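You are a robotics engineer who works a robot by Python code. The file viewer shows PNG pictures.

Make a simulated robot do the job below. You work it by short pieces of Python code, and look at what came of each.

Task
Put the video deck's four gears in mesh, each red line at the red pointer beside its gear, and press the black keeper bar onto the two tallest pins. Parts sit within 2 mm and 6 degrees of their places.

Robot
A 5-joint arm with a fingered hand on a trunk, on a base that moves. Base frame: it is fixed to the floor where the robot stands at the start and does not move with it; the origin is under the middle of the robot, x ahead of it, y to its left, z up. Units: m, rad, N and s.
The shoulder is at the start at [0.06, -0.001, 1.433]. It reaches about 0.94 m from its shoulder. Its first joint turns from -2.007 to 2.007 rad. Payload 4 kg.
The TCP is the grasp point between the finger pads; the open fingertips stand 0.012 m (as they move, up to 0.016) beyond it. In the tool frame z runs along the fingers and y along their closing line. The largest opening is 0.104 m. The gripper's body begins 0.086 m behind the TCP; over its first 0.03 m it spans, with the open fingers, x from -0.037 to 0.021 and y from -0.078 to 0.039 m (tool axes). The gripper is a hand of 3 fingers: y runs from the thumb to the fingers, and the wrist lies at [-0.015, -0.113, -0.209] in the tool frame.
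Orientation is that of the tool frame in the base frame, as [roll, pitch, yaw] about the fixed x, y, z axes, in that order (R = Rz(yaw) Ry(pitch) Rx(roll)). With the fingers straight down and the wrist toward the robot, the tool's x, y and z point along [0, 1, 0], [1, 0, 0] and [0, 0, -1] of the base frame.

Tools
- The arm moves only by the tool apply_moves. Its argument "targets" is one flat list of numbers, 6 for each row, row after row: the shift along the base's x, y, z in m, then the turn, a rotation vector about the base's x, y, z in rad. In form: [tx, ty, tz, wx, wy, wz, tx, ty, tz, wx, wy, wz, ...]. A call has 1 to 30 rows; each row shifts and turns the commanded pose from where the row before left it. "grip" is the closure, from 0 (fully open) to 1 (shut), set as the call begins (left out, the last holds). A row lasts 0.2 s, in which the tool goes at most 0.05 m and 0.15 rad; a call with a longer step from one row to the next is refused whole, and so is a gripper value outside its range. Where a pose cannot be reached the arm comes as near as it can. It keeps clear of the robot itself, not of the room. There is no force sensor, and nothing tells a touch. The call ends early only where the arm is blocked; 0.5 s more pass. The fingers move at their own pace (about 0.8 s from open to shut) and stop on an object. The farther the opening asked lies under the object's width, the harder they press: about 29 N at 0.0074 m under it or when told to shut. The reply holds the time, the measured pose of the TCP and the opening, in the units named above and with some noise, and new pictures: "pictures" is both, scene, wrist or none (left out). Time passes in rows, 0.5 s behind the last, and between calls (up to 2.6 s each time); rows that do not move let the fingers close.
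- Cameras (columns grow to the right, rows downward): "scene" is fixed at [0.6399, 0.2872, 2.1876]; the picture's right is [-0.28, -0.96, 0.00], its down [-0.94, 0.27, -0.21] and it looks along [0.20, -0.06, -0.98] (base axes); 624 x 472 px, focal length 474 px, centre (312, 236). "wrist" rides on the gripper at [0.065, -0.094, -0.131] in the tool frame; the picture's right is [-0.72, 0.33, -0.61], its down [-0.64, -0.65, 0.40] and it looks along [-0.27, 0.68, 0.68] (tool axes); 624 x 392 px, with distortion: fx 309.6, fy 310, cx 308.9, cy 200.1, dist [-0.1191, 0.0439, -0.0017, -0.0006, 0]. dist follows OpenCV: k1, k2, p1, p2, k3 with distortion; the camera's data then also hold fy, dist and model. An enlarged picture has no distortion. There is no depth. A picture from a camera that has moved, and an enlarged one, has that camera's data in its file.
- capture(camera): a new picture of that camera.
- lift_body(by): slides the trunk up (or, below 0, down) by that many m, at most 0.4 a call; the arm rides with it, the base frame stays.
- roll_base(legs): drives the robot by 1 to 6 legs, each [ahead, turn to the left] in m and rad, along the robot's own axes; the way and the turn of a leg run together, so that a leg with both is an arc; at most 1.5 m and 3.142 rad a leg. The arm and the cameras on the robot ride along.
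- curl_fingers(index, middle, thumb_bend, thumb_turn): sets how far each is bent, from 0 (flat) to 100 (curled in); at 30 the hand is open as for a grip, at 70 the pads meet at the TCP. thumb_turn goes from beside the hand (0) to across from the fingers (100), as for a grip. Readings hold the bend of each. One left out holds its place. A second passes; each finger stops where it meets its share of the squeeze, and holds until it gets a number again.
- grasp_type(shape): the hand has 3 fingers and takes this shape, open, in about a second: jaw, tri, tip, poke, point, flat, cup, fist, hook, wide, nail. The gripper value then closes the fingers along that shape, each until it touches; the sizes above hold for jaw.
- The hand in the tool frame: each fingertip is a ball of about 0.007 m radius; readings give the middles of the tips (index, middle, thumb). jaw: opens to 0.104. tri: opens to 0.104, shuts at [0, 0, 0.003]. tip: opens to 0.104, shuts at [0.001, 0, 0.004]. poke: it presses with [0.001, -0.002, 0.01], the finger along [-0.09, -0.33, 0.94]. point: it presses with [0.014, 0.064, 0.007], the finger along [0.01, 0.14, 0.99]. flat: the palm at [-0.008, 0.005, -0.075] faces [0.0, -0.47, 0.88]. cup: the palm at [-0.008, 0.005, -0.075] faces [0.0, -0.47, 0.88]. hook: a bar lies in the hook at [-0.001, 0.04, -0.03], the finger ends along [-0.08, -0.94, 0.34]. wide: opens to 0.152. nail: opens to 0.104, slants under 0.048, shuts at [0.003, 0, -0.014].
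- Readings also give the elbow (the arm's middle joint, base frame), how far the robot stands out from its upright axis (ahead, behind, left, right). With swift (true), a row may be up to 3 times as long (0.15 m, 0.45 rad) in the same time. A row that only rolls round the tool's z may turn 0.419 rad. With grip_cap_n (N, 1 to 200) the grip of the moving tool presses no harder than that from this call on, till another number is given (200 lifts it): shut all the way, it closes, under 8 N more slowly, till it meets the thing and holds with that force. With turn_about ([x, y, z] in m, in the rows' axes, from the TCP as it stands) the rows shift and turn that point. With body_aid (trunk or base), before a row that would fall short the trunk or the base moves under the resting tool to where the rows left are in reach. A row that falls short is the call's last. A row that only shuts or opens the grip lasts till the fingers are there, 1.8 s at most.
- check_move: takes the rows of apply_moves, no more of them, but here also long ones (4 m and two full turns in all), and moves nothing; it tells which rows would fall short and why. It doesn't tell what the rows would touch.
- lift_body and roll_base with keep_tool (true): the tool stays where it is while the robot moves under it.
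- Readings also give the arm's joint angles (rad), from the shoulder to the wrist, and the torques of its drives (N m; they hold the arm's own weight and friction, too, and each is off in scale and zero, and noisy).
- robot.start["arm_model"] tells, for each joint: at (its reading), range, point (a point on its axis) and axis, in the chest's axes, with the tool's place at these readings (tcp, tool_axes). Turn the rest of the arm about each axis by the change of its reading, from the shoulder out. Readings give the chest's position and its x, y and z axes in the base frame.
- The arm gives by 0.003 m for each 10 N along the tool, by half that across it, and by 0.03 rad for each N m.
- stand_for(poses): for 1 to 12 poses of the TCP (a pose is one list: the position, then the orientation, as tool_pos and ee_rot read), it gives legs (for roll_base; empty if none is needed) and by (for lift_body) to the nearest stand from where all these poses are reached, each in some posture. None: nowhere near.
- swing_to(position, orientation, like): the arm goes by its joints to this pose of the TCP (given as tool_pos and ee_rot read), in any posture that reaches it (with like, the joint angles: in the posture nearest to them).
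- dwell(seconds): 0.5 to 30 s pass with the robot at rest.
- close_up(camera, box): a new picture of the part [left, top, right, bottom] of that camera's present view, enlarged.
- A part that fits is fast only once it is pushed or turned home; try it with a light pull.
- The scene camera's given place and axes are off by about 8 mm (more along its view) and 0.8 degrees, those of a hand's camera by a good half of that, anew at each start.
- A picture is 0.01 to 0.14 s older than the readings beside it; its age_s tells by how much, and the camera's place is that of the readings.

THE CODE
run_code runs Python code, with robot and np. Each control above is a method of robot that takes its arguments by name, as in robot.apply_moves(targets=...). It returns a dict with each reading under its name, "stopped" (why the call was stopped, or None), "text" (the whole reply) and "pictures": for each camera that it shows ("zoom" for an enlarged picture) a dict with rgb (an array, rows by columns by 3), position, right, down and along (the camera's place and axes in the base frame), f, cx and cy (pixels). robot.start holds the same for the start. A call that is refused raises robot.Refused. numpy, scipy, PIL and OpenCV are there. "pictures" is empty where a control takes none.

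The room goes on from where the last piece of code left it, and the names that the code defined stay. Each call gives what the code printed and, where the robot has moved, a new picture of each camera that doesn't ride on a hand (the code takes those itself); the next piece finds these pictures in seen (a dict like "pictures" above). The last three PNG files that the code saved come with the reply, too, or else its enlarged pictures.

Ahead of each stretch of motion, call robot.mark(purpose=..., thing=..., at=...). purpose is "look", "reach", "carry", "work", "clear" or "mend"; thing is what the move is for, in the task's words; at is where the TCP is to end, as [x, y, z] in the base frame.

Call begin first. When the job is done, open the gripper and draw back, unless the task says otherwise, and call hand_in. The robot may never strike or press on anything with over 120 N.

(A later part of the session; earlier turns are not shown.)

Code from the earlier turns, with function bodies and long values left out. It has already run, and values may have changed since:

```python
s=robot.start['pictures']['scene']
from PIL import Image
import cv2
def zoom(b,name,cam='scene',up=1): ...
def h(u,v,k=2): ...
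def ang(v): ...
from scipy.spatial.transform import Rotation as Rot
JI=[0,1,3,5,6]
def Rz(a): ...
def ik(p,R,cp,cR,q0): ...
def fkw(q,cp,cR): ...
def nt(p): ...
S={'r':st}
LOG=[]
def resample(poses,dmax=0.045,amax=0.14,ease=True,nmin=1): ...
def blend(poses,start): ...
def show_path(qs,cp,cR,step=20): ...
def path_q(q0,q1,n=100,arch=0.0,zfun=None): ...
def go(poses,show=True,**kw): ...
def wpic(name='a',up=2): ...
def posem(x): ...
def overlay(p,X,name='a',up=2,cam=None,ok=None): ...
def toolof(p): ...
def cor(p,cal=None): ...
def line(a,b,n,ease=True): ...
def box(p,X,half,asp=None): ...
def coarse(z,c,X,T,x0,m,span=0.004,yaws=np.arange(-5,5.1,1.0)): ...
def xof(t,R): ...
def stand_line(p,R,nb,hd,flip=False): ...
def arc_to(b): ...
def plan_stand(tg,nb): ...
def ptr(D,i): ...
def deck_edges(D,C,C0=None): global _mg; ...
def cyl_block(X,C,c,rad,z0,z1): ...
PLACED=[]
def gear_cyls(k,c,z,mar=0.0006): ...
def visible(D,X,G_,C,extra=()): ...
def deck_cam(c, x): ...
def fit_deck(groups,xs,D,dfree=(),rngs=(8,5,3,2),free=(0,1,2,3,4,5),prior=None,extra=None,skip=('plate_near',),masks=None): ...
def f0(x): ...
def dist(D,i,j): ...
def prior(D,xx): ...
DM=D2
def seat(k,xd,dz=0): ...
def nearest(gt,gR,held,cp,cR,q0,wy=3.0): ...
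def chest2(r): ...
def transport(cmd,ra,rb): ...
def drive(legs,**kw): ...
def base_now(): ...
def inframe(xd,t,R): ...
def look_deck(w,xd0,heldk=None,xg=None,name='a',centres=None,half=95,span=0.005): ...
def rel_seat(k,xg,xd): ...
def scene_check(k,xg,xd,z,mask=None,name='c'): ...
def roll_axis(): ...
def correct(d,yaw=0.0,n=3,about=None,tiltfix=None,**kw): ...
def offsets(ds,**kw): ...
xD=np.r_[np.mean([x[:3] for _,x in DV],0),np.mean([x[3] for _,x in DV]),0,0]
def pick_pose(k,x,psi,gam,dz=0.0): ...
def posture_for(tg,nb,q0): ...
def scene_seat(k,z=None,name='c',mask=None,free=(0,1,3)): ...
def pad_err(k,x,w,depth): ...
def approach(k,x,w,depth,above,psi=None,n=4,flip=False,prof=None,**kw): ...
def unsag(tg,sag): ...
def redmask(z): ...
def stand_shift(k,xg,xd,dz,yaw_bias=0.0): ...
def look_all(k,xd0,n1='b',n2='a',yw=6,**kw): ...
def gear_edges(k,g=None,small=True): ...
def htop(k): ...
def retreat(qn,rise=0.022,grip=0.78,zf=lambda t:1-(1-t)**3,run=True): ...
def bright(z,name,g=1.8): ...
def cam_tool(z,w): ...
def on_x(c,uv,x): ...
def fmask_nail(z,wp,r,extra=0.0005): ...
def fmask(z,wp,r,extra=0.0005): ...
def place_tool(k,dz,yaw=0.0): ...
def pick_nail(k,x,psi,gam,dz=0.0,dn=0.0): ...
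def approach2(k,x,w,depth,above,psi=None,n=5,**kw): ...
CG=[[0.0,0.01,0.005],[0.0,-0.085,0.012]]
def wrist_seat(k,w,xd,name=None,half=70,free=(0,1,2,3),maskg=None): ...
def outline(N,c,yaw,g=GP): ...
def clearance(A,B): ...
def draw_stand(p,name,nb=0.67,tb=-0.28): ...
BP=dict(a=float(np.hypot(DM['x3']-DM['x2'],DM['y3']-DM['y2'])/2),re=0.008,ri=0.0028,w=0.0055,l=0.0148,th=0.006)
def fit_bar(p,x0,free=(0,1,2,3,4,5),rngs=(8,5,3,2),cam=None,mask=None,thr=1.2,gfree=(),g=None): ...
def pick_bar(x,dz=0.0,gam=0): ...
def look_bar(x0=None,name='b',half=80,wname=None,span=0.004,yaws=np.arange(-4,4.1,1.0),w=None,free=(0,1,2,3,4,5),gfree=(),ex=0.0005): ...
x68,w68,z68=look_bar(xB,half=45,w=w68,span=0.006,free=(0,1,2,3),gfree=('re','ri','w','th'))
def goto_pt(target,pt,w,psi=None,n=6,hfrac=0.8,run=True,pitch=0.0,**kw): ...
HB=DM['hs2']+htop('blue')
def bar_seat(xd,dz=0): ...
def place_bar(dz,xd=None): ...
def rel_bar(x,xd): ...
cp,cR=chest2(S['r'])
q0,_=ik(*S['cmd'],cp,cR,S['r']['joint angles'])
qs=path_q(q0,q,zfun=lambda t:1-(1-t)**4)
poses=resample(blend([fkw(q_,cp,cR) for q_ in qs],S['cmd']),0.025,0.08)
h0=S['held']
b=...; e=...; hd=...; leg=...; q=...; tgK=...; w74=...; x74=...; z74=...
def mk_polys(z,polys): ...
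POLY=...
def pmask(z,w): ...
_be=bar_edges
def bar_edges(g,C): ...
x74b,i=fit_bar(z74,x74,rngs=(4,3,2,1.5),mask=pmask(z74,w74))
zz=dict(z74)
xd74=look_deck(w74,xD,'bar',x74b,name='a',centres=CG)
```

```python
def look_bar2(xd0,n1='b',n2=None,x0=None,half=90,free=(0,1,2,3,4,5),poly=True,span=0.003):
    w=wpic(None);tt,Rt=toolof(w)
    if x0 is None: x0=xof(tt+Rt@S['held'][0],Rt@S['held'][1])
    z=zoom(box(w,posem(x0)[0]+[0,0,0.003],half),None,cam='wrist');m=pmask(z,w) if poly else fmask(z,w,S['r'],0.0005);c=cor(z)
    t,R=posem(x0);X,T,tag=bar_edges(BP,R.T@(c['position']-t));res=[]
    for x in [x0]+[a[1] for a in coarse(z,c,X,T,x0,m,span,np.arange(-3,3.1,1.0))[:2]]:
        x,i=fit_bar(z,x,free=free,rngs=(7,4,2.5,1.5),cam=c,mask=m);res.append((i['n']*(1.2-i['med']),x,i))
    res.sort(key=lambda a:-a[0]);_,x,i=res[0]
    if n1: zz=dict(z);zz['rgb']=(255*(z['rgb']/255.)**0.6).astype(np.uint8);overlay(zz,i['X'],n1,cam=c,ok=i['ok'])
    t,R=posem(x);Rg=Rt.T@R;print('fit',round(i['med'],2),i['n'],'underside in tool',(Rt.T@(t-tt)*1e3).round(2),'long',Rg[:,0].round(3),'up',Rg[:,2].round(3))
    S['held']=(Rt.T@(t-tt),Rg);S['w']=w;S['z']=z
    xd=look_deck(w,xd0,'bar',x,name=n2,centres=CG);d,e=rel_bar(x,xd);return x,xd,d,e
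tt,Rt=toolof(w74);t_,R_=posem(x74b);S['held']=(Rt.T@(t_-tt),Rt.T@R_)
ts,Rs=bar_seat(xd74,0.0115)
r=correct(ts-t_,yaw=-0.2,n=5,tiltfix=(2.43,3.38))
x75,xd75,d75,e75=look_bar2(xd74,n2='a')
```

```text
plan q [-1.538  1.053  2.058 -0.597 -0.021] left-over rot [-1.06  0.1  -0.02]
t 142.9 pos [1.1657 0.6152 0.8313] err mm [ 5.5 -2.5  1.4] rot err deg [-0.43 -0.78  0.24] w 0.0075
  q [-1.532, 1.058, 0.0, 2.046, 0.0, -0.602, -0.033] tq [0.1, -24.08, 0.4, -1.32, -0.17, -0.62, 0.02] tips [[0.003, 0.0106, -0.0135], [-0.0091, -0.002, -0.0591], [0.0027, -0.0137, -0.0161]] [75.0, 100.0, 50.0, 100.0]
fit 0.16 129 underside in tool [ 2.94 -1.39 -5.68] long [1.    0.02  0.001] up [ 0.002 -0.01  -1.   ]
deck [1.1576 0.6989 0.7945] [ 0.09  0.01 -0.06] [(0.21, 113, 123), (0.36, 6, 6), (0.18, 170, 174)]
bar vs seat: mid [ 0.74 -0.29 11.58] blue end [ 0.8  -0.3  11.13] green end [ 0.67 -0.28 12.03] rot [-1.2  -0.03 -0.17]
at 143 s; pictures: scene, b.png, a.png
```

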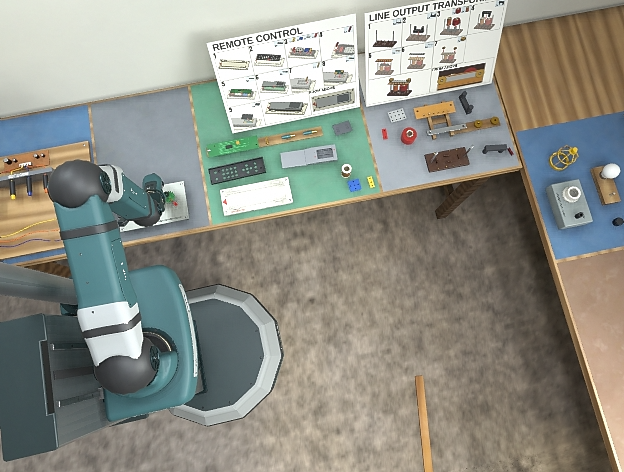

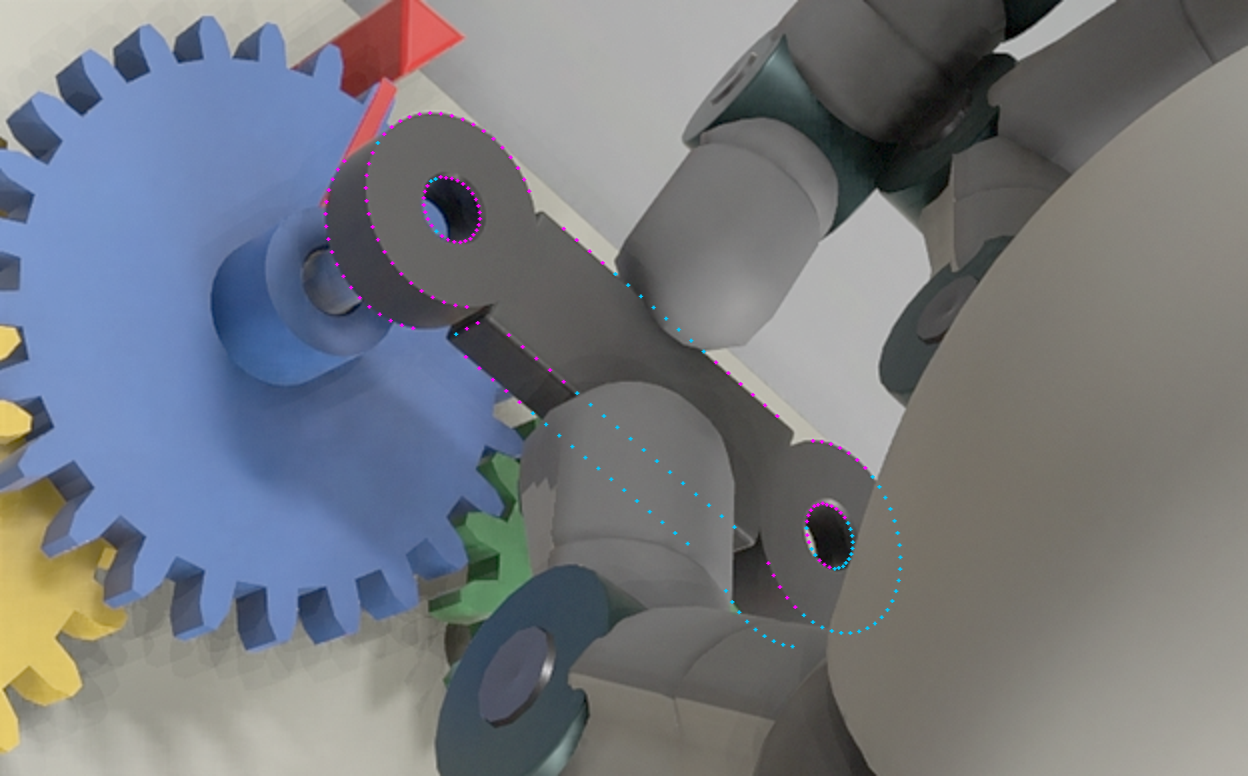

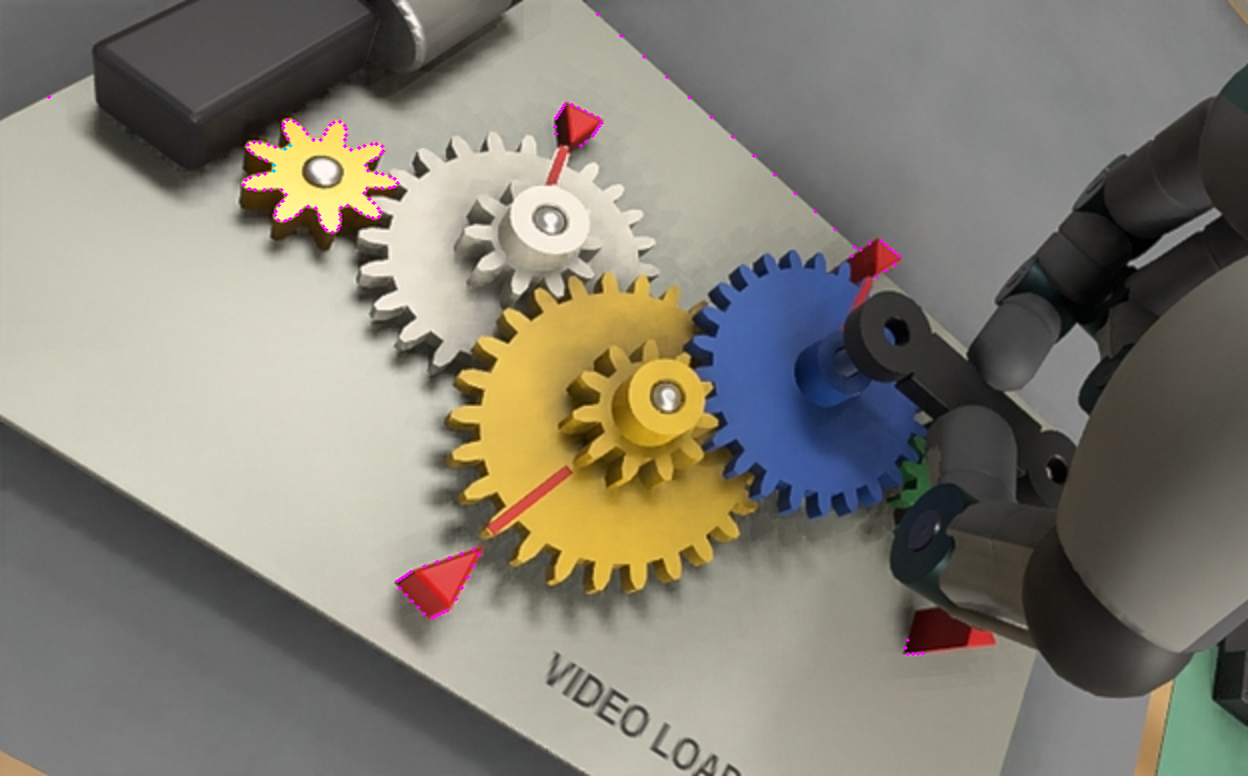

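```python
r=offsets([[-0.5,0.3,-1.5],[-0.6,0.3,-3.2],[-0.6,0.3,-4.8],[-0.6,0.3,-6.2],[-0.6,0.3,-7.2]])
x76,xd76,d76,e76=look_bar2(xd75)
```

```text
t 144.1 pos [1.1662 0.6155 0.8252] err mm [ 6.6 -2.5  2.5] rot err deg [-0.43 -0.84  0.24] w 0.0078
  q [-1.534, 1.077, 0.0, 2.037, 0.0, -0.613, -0.033] tq [-0.44, -21.34, 0.18, -0.21, -0.09, -0.11, 0.02] tips [[0.003, 0.0106, -0.0135], [-0.0091, -0.002, -0.0591], [0.0022, -0.0132, -0.0145]] [75.0, 100.0, 50.0, 100.0]
fit 0.16 129 underside in tool [ 2.88 -1.5  -5.8 ] long [ 1.     0.007 -0.026] up [-0.026 -0.023 -0.999]
deck [1.1579 0.6992 0.7949] [ 0.08 -0.02 -0.19] [(0.17, 116, 123), (0.08, 3, 3), (0.22, 170, 175)]
bar vs seat: mid [-0.24  0.3   5.46] blue end [-0.47  0.32  5.59] green end [-0.    0.28  5.34] rot [ 0.27 -0.81  0.63]
at 144 s; pictures: scene, b.png
```

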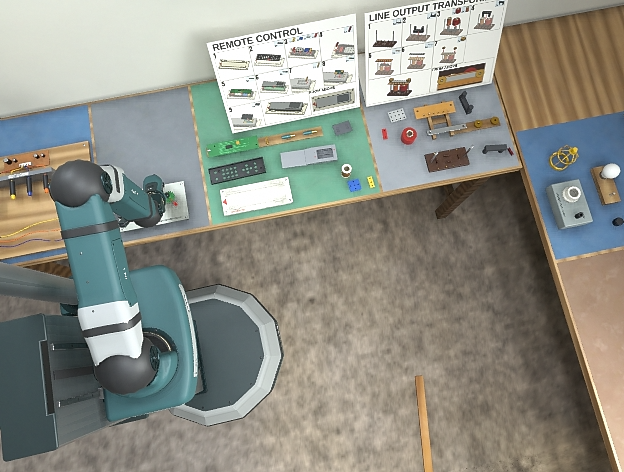

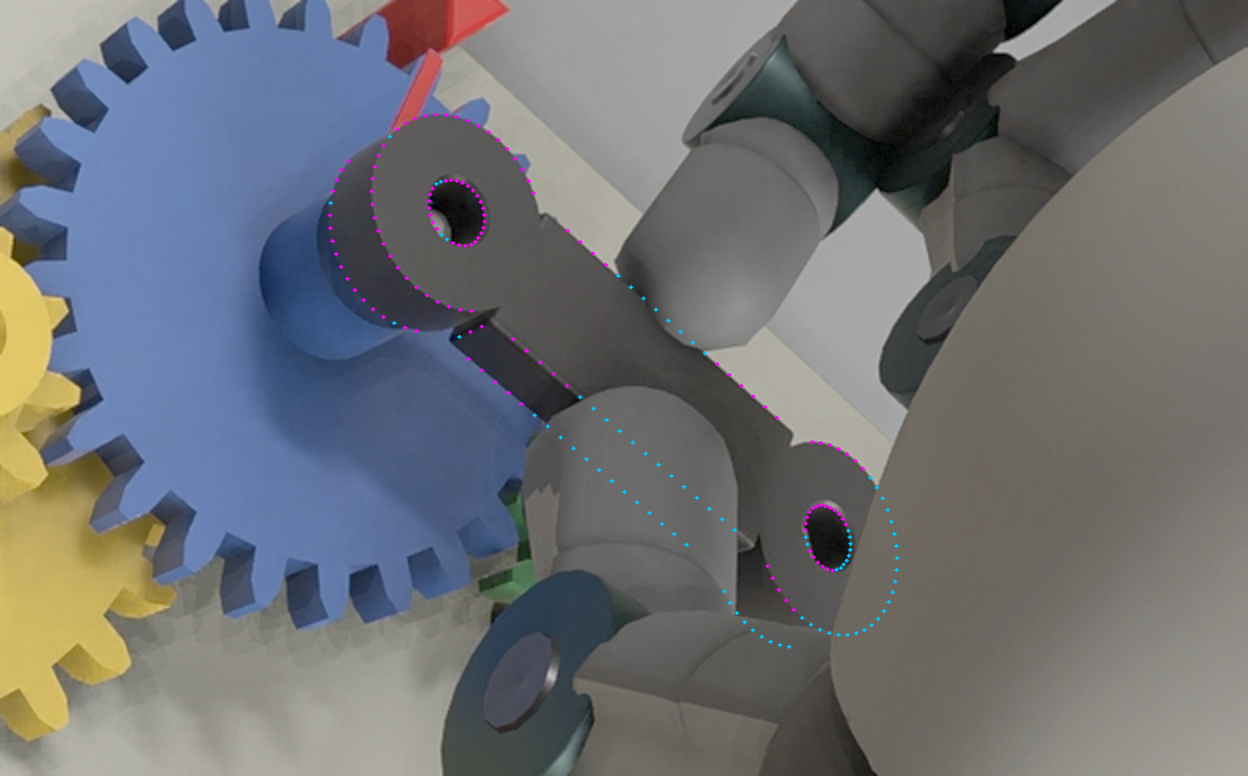

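```python
robot.mark(purpose='work',thing='black keeper bar',at=[1.166,0.6155,0.819])
r=offsets([[0,0,0],[0,0,-1.0],[0,0,-2.0],[0,0,-3.0],[0,0,-4.0]],grip=1.0,grip_cap_n=18)
x77,xd77,d77,e77=look_bar2(xd76,poly=False)
```

```text
t 145.2 pos [1.1655 0.6164 0.8229] err mm [ 5.9 -1.6  4.2] rot err deg [-0.48 -0.72  0.18] w 0.0066
  q [-1.534, 1.086, 0.0, 2.032, 0.0, -0.614, -0.031] tq [-0.65, -20.27, 0.16, 0.0, -0.11, 0.16, -0.05] tips [[0.0029, 0.0095, -0.0141], [-0.0091, -0.002, -0.0591], [0.0022, -0.0132, -0.0145]] [75.0, 100.0, 50.0, 100.0]
fit 0.13 106 underside in tool [ 2.48 -1.15 -6.06] long [ 0.994  0.006 -0.107] up [-0.107 -0.054 -0.993]
deck [1.1576 0.7001 0.7948] [ 0.13  0.07 -0.02] [(0.16, 117, 123), (0.15, 2, 2), (0.17, 168, 171)]
bar vs seat: mid [ 0.16 -0.02  3.05] blue end [-0.06 -0.09  4.95] green end [0.38 0.05 1.16] rot [ 4.84 -3.    0.46]
at 145 s; pictures: scene, b.png
```

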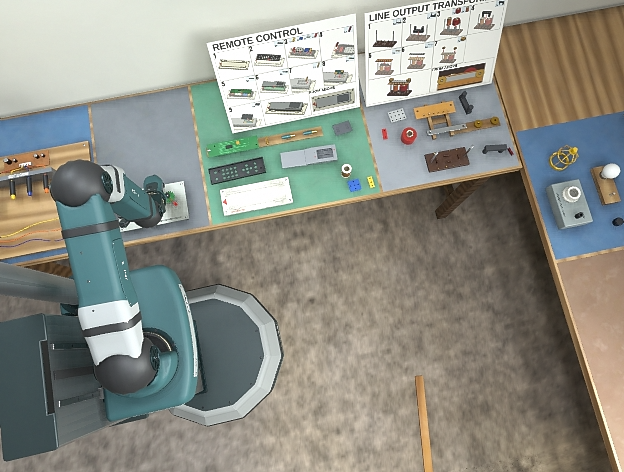

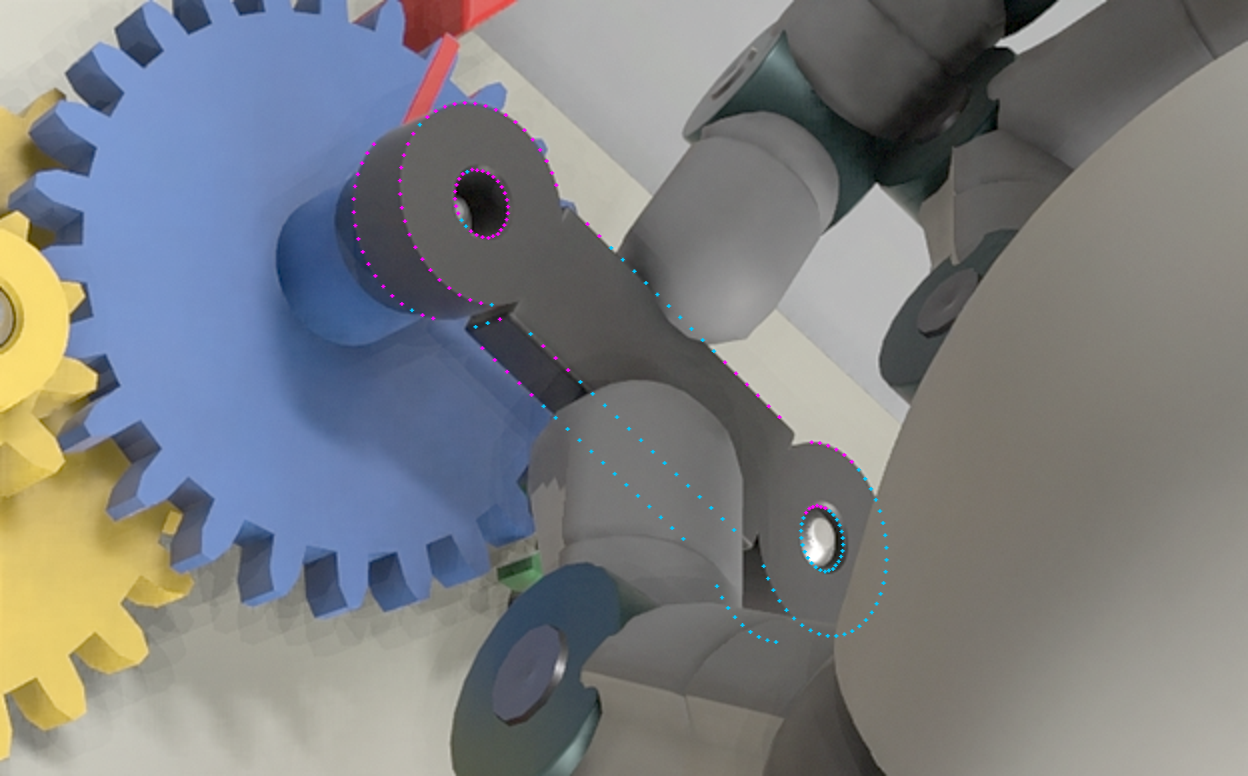

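```python
r=offsets([[0,0,-1.0],[0,0,-2.0],[0,0,-3.0],[0,0,-4.0]])
x78,xd78,d78,e78=look_bar2(xd77,poly=False,x0=None)
```

```text
t 146.1 pos [1.1654 0.6159 0.8211] err mm [ 5.8 -2.1  6.4] rot err deg [-0.48 -0.72  0.18] w 0.0065
  q [-1.534, 1.093, 0.0, 2.023, 0.0, -0.614, -0.033] tq [0.89, -17.86, 0.09, -0.84, -0.06, 0.13, -0.15] tips [[0.0029, 0.0095, -0.0141], [-0.0091, -0.002, -0.0591], [0.0022, -0.0132, -0.0145]] [75.0, 100.0, 50.0, 100.0]
fit 0.21 101 underside in tool [ 2.29 -1.12 -6.12] long [ 1.     0.013 -0.021] up [-0.02  -0.011 -1.   ]
deck [1.158  0.6988 0.7955] [ 0.01 -0.08 -0.11] [(0.18, 116, 122), (0.23, 1, 1), (0.19, 167, 170)]
bar vs seat: mid [ 0.15 -0.2   0.75] blue end [ 0.06 -0.19  0.77] green end [ 0.23 -0.21  0.74] rot [ 0.03 -0.06  0.22]
at 146 s; pictures: scene, b.png
```

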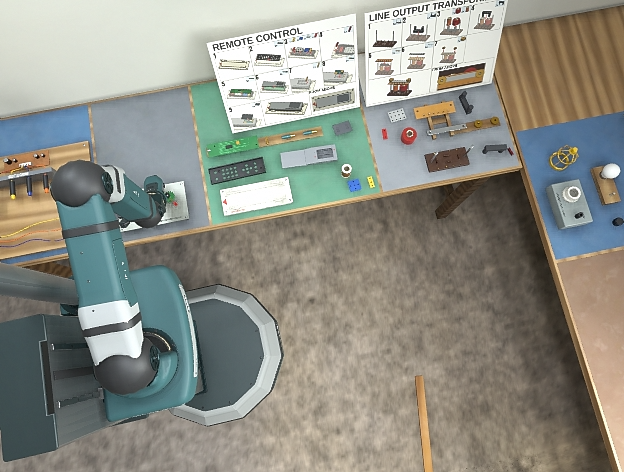

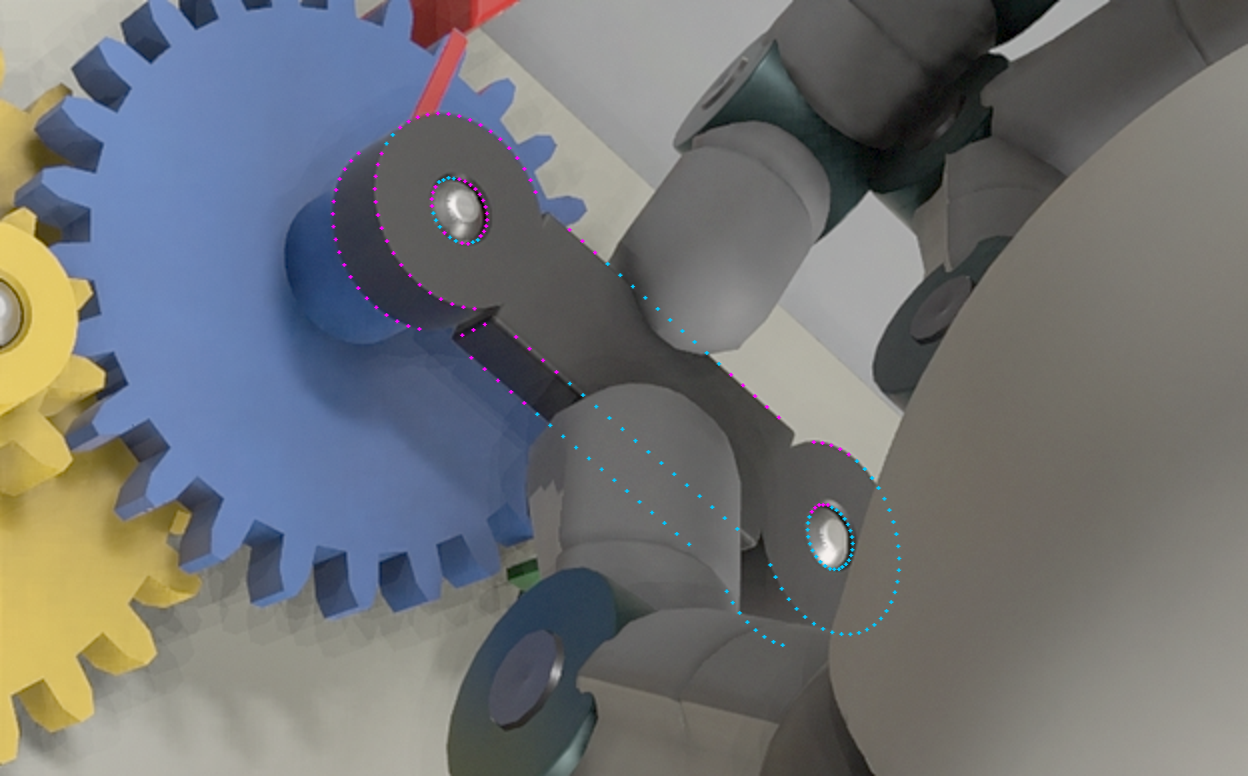

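```python
r=offsets([[0,0,-1.2],[0,0,-2.4],[0,0,-3.4]])
x79,xd79,d79,e79=look_bar2(xd78,poly=False,x0=None)
```

```text
t 147.2 pos [1.1648 0.6159 0.82  ] err mm [ 5.2 -2.1  8.7] rot err deg [-0.65 -0.76  0.18] w 0.0082
  q [-1.532, 1.098, 0.0, 2.021, 0.0, -0.618, -0.035] tq [2.64, -13.74, 0.09, 1.28, -0.1, 1.26, -0.27] tips [[0.0037, 0.0095, -0.0156], [-0.0091, -0.002, -0.0591], [0.0022, -0.0132, -0.0145]] [75.0, 100.0, 50.0, 100.0]
fit 0.2 101 underside in tool [ 2.58 -1.29 -7.03] long [ 1.     0.012 -0.029] up [-0.028 -0.009 -1.   ]
deck [1.1576 0.6987 0.7952] [ 0.07 -0.04 -0.02] [(0.2, 113, 122), (0.14, 1, 1), (0.19, 167, 171)]
bar vs seat: mid [ 0.2  -0.21  0.67] blue end [ 0.09 -0.2   0.81] green end [ 0.31 -0.22  0.53] rot [ 0.35 -0.22  0.3 ]
at 147 s; pictures: scene, b.png
```

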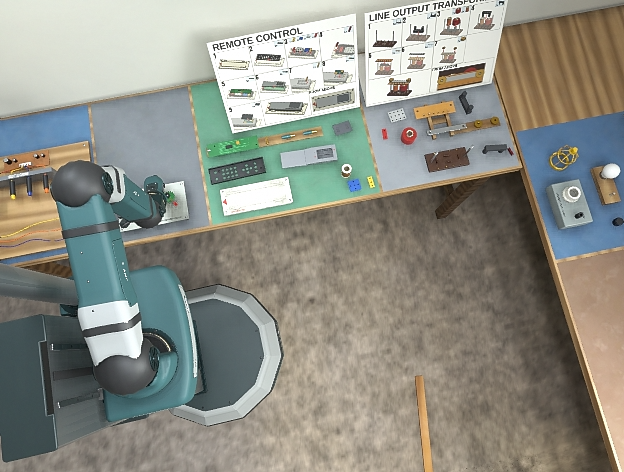

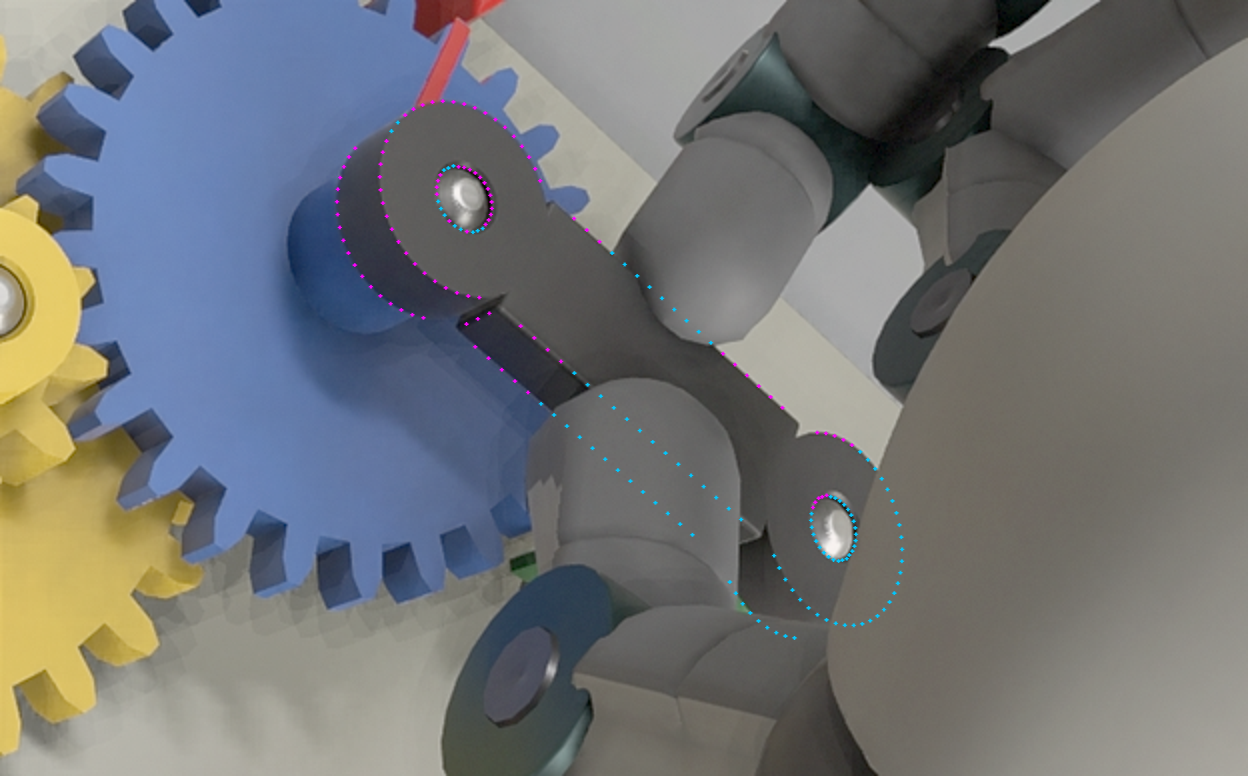

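```python
r=offsets([[0,0,2.5],[0,0,5.0],[0,0,7.0],[0,0,8.3]])
x80,xd80,d80,e80=look_bar2(xd79,poly=False,x0=x79)
```

```text
t 148.2 pos [1.166  0.6145 0.8222] err mm [ 6.4 -3.5  2.6] rot err deg [-0.47 -0.55  0.29] w 0.0059
  q [-1.534, 1.089, 0.0, 2.028, 0.0, -0.613, -0.033] tq [2.5, -23.36, 0.34, 0.4, -0.04, -0.15, -0.17] tips [[0.0026, 0.009, -0.0137], [-0.0091, -0.002, -0.0591], [0.0022, -0.0132, -0.0145]] [75.0, 100.0, 50.0, 100.0]
fit 0.16 97 underside in tool [ 2.46 -1.13 -5.82] long [ 1.     0.015 -0.022] up [-0.022 -0.011 -1.   ]
deck [1.1569 0.6987 0.7948] [ 0.    0.07 -0.19] [(0.18, 115, 123), (0.13, 2, 2), (0.18, 167, 171)]
bar vs seat: mid [ 0.21 -0.2   0.7 ] blue end [ 0.14 -0.2   0.72] green end [ 0.28 -0.21  0.69] rot [ 0.04 -0.02  0.19]
at 148 s; pictures: scene, b.png
```

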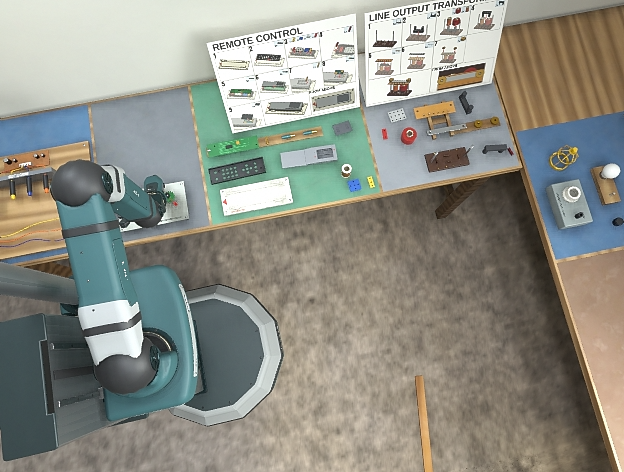

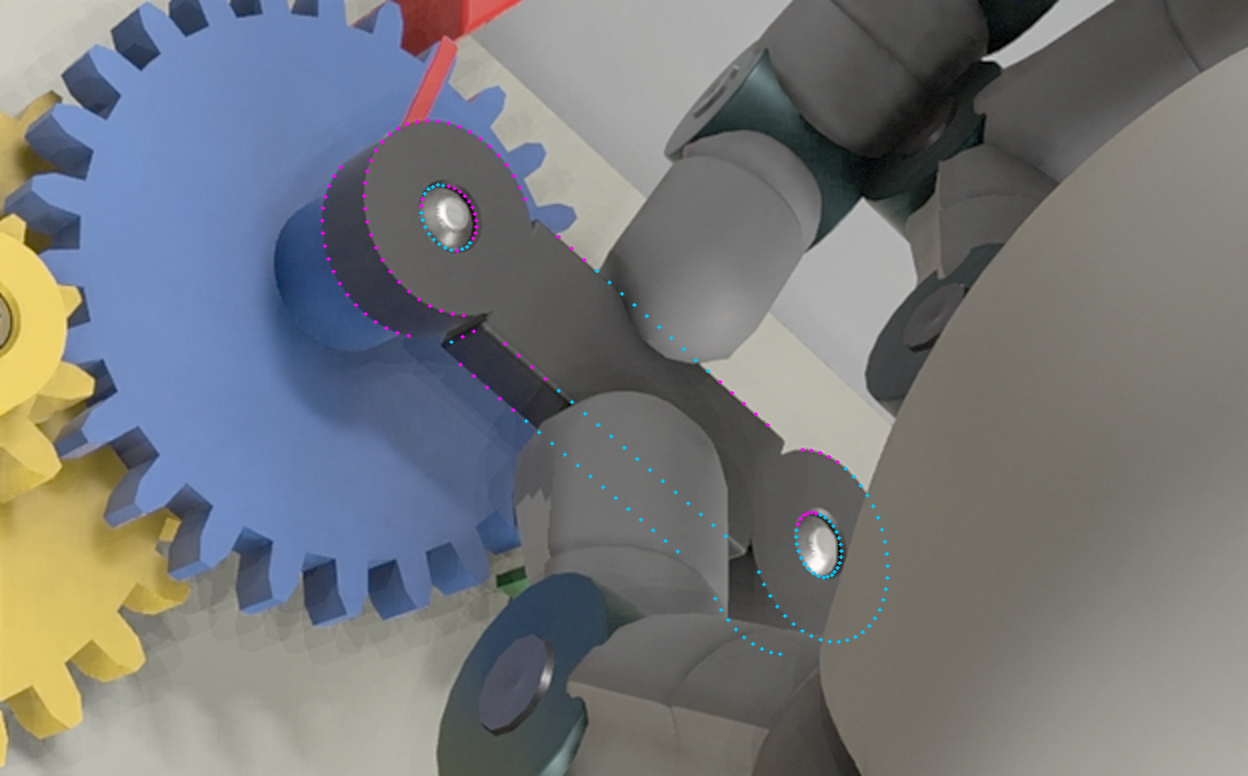

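```python
r=offsets([[0,0.4,1.0],[0,0.6,2.1]])
x81,xd81,d81,e81=look_bar2(xd80,poly=False,x0=x80)
```

```text
t 148.9 pos [1.1654 0.6153 0.822 ] err mm [ 5.8 -3.3  0.3] rot err deg [-0.35 -0.44  0.29] w 0.0045
  q [-1.534, 1.086, 0.0, 2.03, 0.0, -0.611, -0.033] tq [0.21, -26.83, 0.31, -1.88, -0.11, -1.02, 0.02] tips [[0.0035, 0.0085, -0.0129], [-0.0091, -0.002, -0.0591], [0.0022, -0.0128, -0.0137]] [75.0, 100.0, 50.0, 100.0]
fit 0.19 98 underside in tool [ 2.46 -0.92 -4.68] long [ 1.     0.012 -0.022] up [-0.021 -0.013 -1.   ]
deck [1.158  0.6983 0.7957] [ 0.09 -0.01 -0.14] [(0.17, 115, 122), (0.11, 1, 1), (0.23, 166, 169)]
bar vs seat: mid [ 0.25 -0.2   0.69] blue end [ 0.13 -0.19  0.72] green end [ 0.36 -0.21  0.66] rot [ 0.07 -0.08  0.31]
at 149 s; pictures: scene, b.png
```

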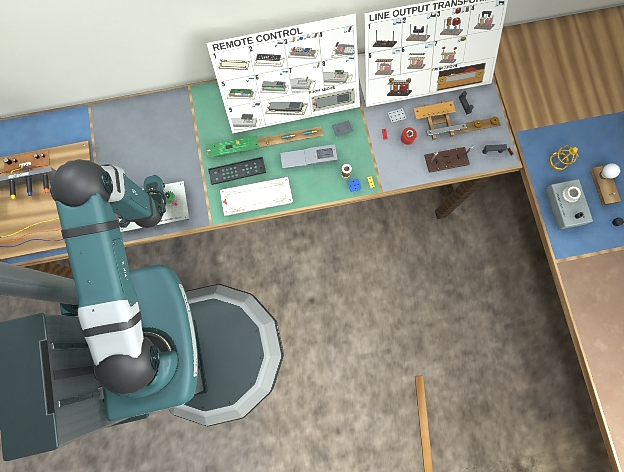

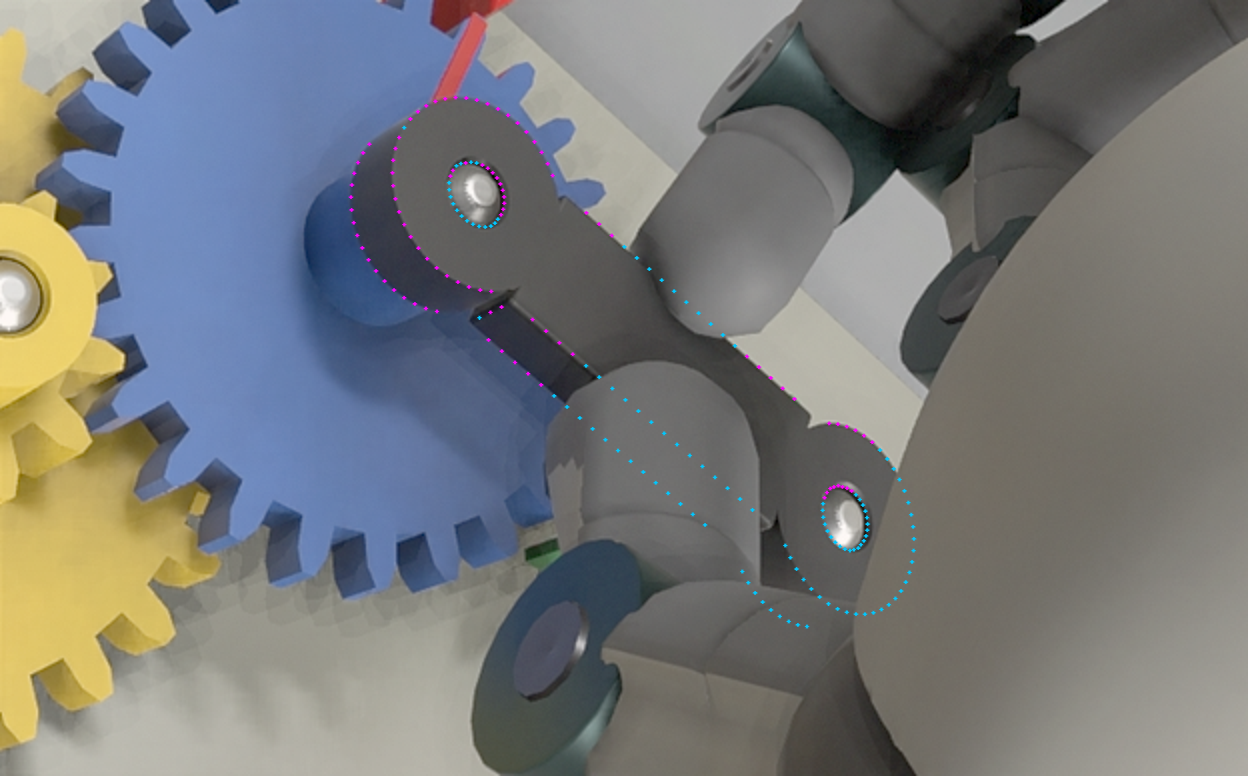

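```python
p,R=S['cmd']
robot.mark(purpose='clear',thing='black keeper bar',at=[float(v) for v in p+[0,-0.012,0.055]])
cp,cR=chest2(S['r']);q_,_=ik(p+[0,0,0.055],R,cp,cR,S['r']['joint angles']);q_=np.array(q_);q_[0]+=0.03;top=fkw(q_,cp,cR)
r=go([(p,R),(p+[0,0,-0.0008],R),(p+[0,0,-0.0008],R),(p+[0,0,0.002],R),(p+[0,0,0.014],R),((p+[0,0,0.025]+top[0])/2,R),top],grip=0.77)
w82=wpic('a')
xd82=look_deck(w82,xd81,'bar',xof(*bar_seat(xd81,0.0007)),name=None,centres=CG)
x82,w82,z82=look_bar(xof(*bar_seat(xd82,0.0007)),name='b',half=70,w=w82,span=0.002,yaws=[-1,0,1]);rel_bar(x82,xd82)
for k in PLACED: wrist_seat(k,w82,xd82,'c' if k=='green' else None,half=60,free=(0,1,2,3,4,5) if k!='green' else (0,1,2,3))
```

```text
t 151.1 pos [1.1637 0.6017 0.8788] err mm [ 5.1 -2.9  2.1] rot err deg [-0.59 -0.29  0.45] w 0.0238
  q [-1.504, 0.915, 0.0, 2.124, 0.0, -0.531, -0.035] tq [0.35, -22.6, 0.23, -2.77, -0.06, -0.51, -0.04] tips [[0.0019, 0.0193, -0.013], [-0.009, -0.0035, -0.0468], [0.0021, -0.0201, -0.0153]] [71.0, 93.0, 50.0, 100.0]
deck [1.1572 0.6986 0.7947] [ 0.19 -0.1   0.  ] [(0.23, 122, 128), (0.12, 32, 34), (0.2, 201, 205)]
bar pos [1.1637 0.6188 0.826 ] yaw 85.62 tilt [-0.09 -0.24] fit 0.16 164 {}
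  underside in tool [17.35 -0.11 51.83] long axis [ 0.9997 -0.0146 -0.0195] up [-0.0197 -0.018  -0.9996]
bar vs seat: mid [ 0.18 -0.26  0.46] blue end [ 0.11 -0.25  0.47] green end [ 0.26 -0.26  0.44] rot [ 0.01 -0.25  0.2 ]
  fit 0.16 319 white vs seat: bottom [ 0.14 -0.18  0.16] top [ 0.21 -0.21 20.96] rot [0.1  0.19 2.15]
  fit 0.17 313 yel vs seat: bottom [ 0.01 -0.14 -0.06] top [ 0.1  -0.21 20.74] rot [ 0.18  0.24 -2.42]
  fit 0.16 231 blue vs seat: bottom [-0.02 -0.06 -0.04] top [ 0.03 -0.07 13.76] rot [0.04 0.2  1.62]
  fit 0.2 116 green vs seat: bottom [ 0.39 -0.15 -0.42] top [ 0.39 -0.15 13.38] rot [-0.   -0.01 -3.63]
at 151 s; pictures: scene, a.png, b.png, c.png
```

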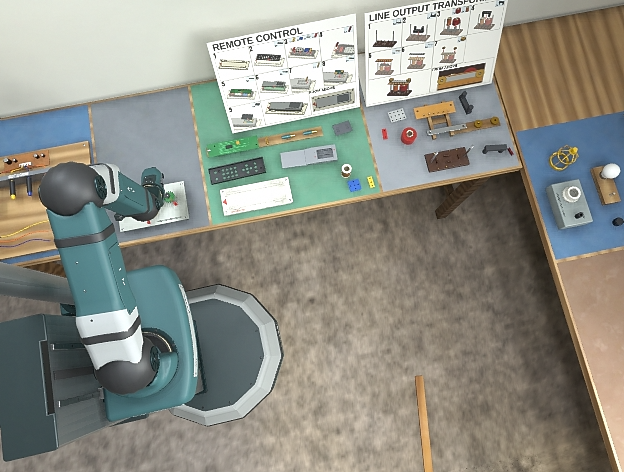

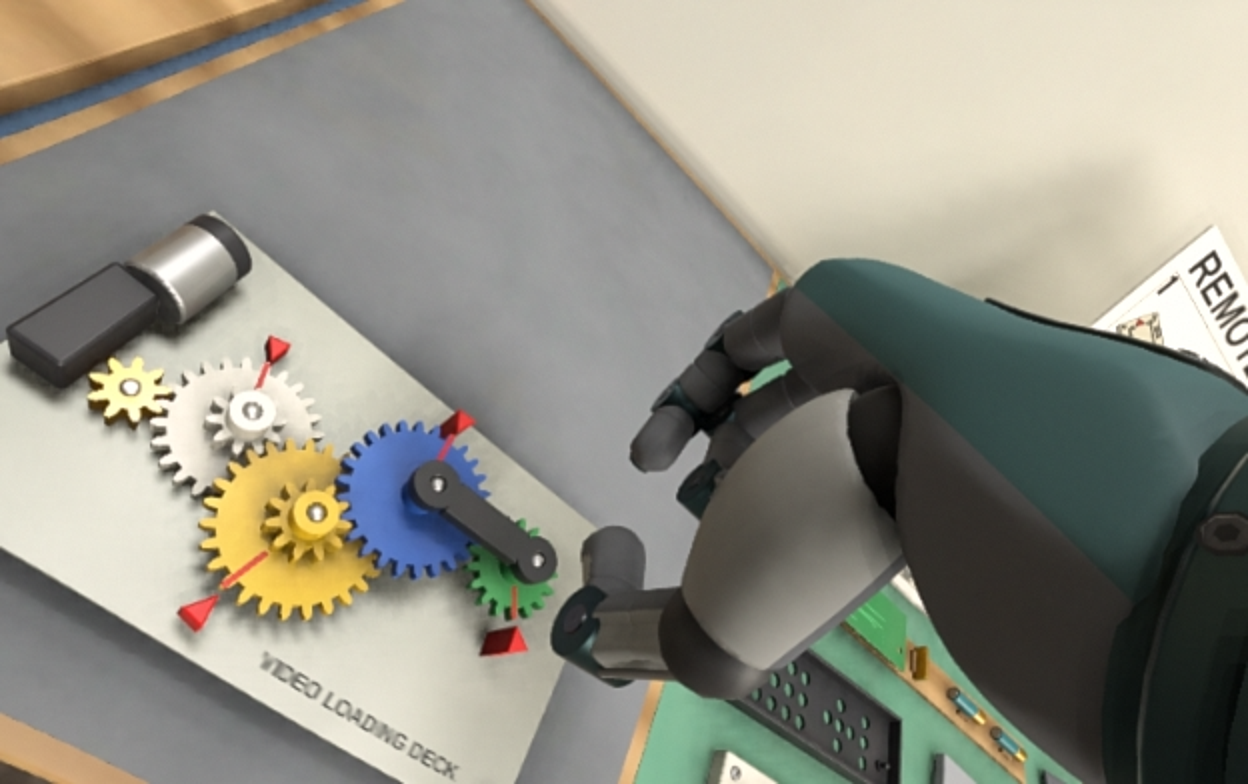

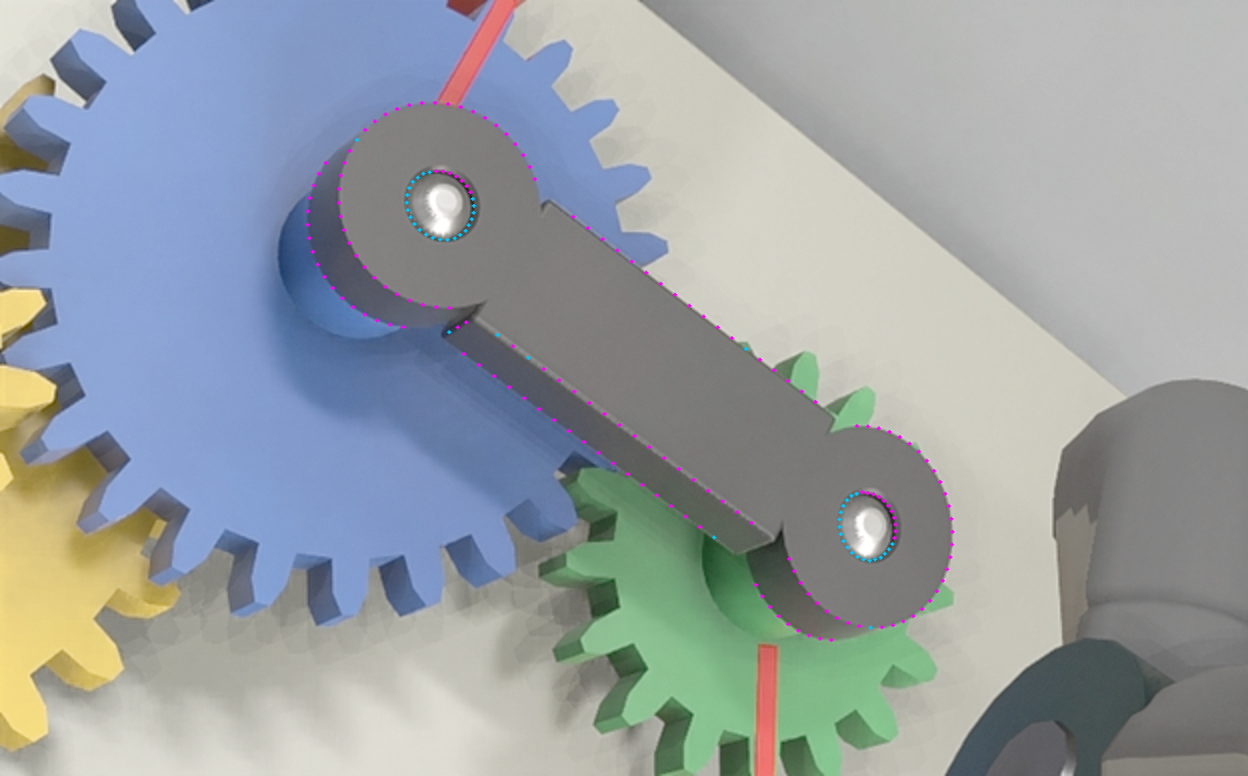

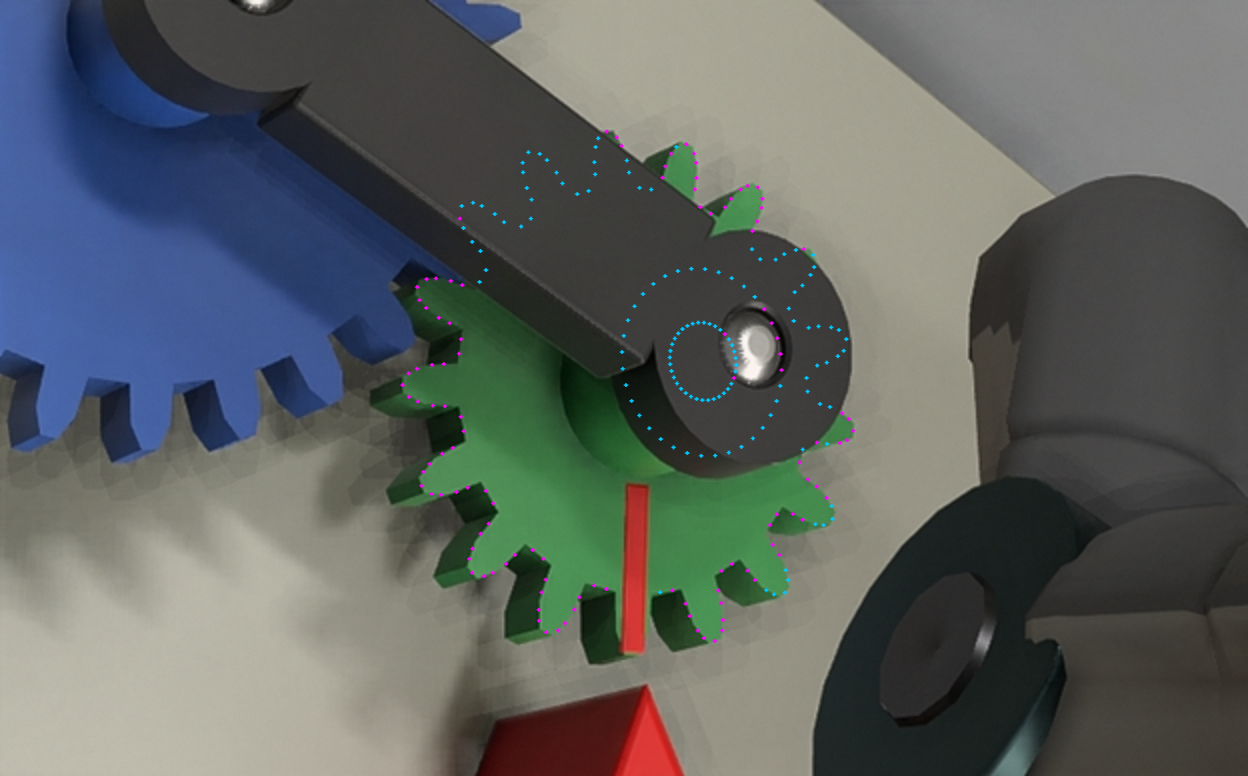

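```python
p,R=S['cmd'];cp,cR=chest2(S['r']);u=R[:,1].copy();u[2]=0
q_,_=ik(p+[0,0,0.09]-0.035*u,R,cp,cR,S['r']['joint angles']);end=fkw(np.array(q_),cp,cR)
robot.mark(purpose='clear',thing='video deck',at=[float(v) for v in end[0]])
r=go(line((p,R),end,4),grip=0.0)
w83=wpic(None)
xd83=look_deck(w83,xd82,'bar',xof(*bar_seat(xd82,0.0007)),name=None,centres=CG,half=70)
x83,w83,z83=look_bar(xof(*bar_seat(xd83,0.0007)),name=None,half=50,w=w83,span=0.002,yaws=[-1,0,1]);rel_bar(x83,xd83)
for k in PLACED: wrist_seat(k,w83,xd83,None,half=45)
z=zoom(box(w83,xd83[:3]+[0,-0.04,0.015],110),'a',cam='wrist',up=2)
sc=robot.capture(camera='scene')['pictures']['scene']
A=np.array(Image.fromarray(s['rgb']).crop((190,60,624,260)).resize((1302,600),Image.BICUBIC));B=np.array(Image.fromarray(sc['rgb']).crop((190,60,624,260)).resize((1302,600),Image.BICUBIC))
Image.fromarray(np.vstack([A,B])).save('b.png')
```

```text
t 152.3 pos [1.1291 0.6039 0.9701] err mm [ 5.3 -4.2  3.4] rot err deg [-0.62 -0.64  0.44] w 0.1043
  q [-1.503, 0.595, 0.0, 2.346, 0.0, -0.436, -0.037] tq [-0.04, -18.31, 0.29, -3.6, -0.08, -0.52, -0.02] tips [[-0.0001, 0.0587, 0.0021], [-0.009, -0.0035, -0.0468], [0.0, -0.0593, 0.0015]] [30.0, 93.0, 30.0, 97.0]
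deck [1.1569 0.6993 0.7956] [ 0.15 -0.09 -0.04] [(0.22, 123, 127), (0.14, 35, 36), (0.29, 215, 219)]
bar pos [1.1635 0.6194 0.8267] yaw 85.54 tilt [-0.21 -0.4 ] fit 0.16 166 {}
  underside in tool [ 19.94  36.4  143.76] long axis [ 0.9997 -0.014  -0.02  ] up [-0.0202 -0.0155 -0.9997]
bar vs seat: mid [ 0.31 -0.28  0.23] blue end [ 0.25 -0.28  0.19] green end [ 0.37 -0.29  0.26] rot [-0.12 -0.36  0.16]
  fit 0.17 317 white vs seat: bottom [ 0.22 -0.18 -0.01] top [ 0.22 -0.18 20.79] rot [-0.    0.    2.11]
  fit 0.18 353 yel vs seat: bottom [ 0.17 -0.14 -0.34] top [ 0.17 -0.14 20.46] rot [ 0.   -0.   -2.44]
  fit 0.18 249 blue vs seat: bottom [ 0.1  -0.09 -0.3 ] top [ 0.1  -0.09 13.5 ] rot [-0.    0.    1.62]
  fit 0.21 138 green vs seat: bottom [ 0.52 -0.19 -0.79] top [ 0.52 -0.19 13.01] rot [ 0.   -0.01 -3.63]
at 152 s; pictures: scene, a.png, b.png
```

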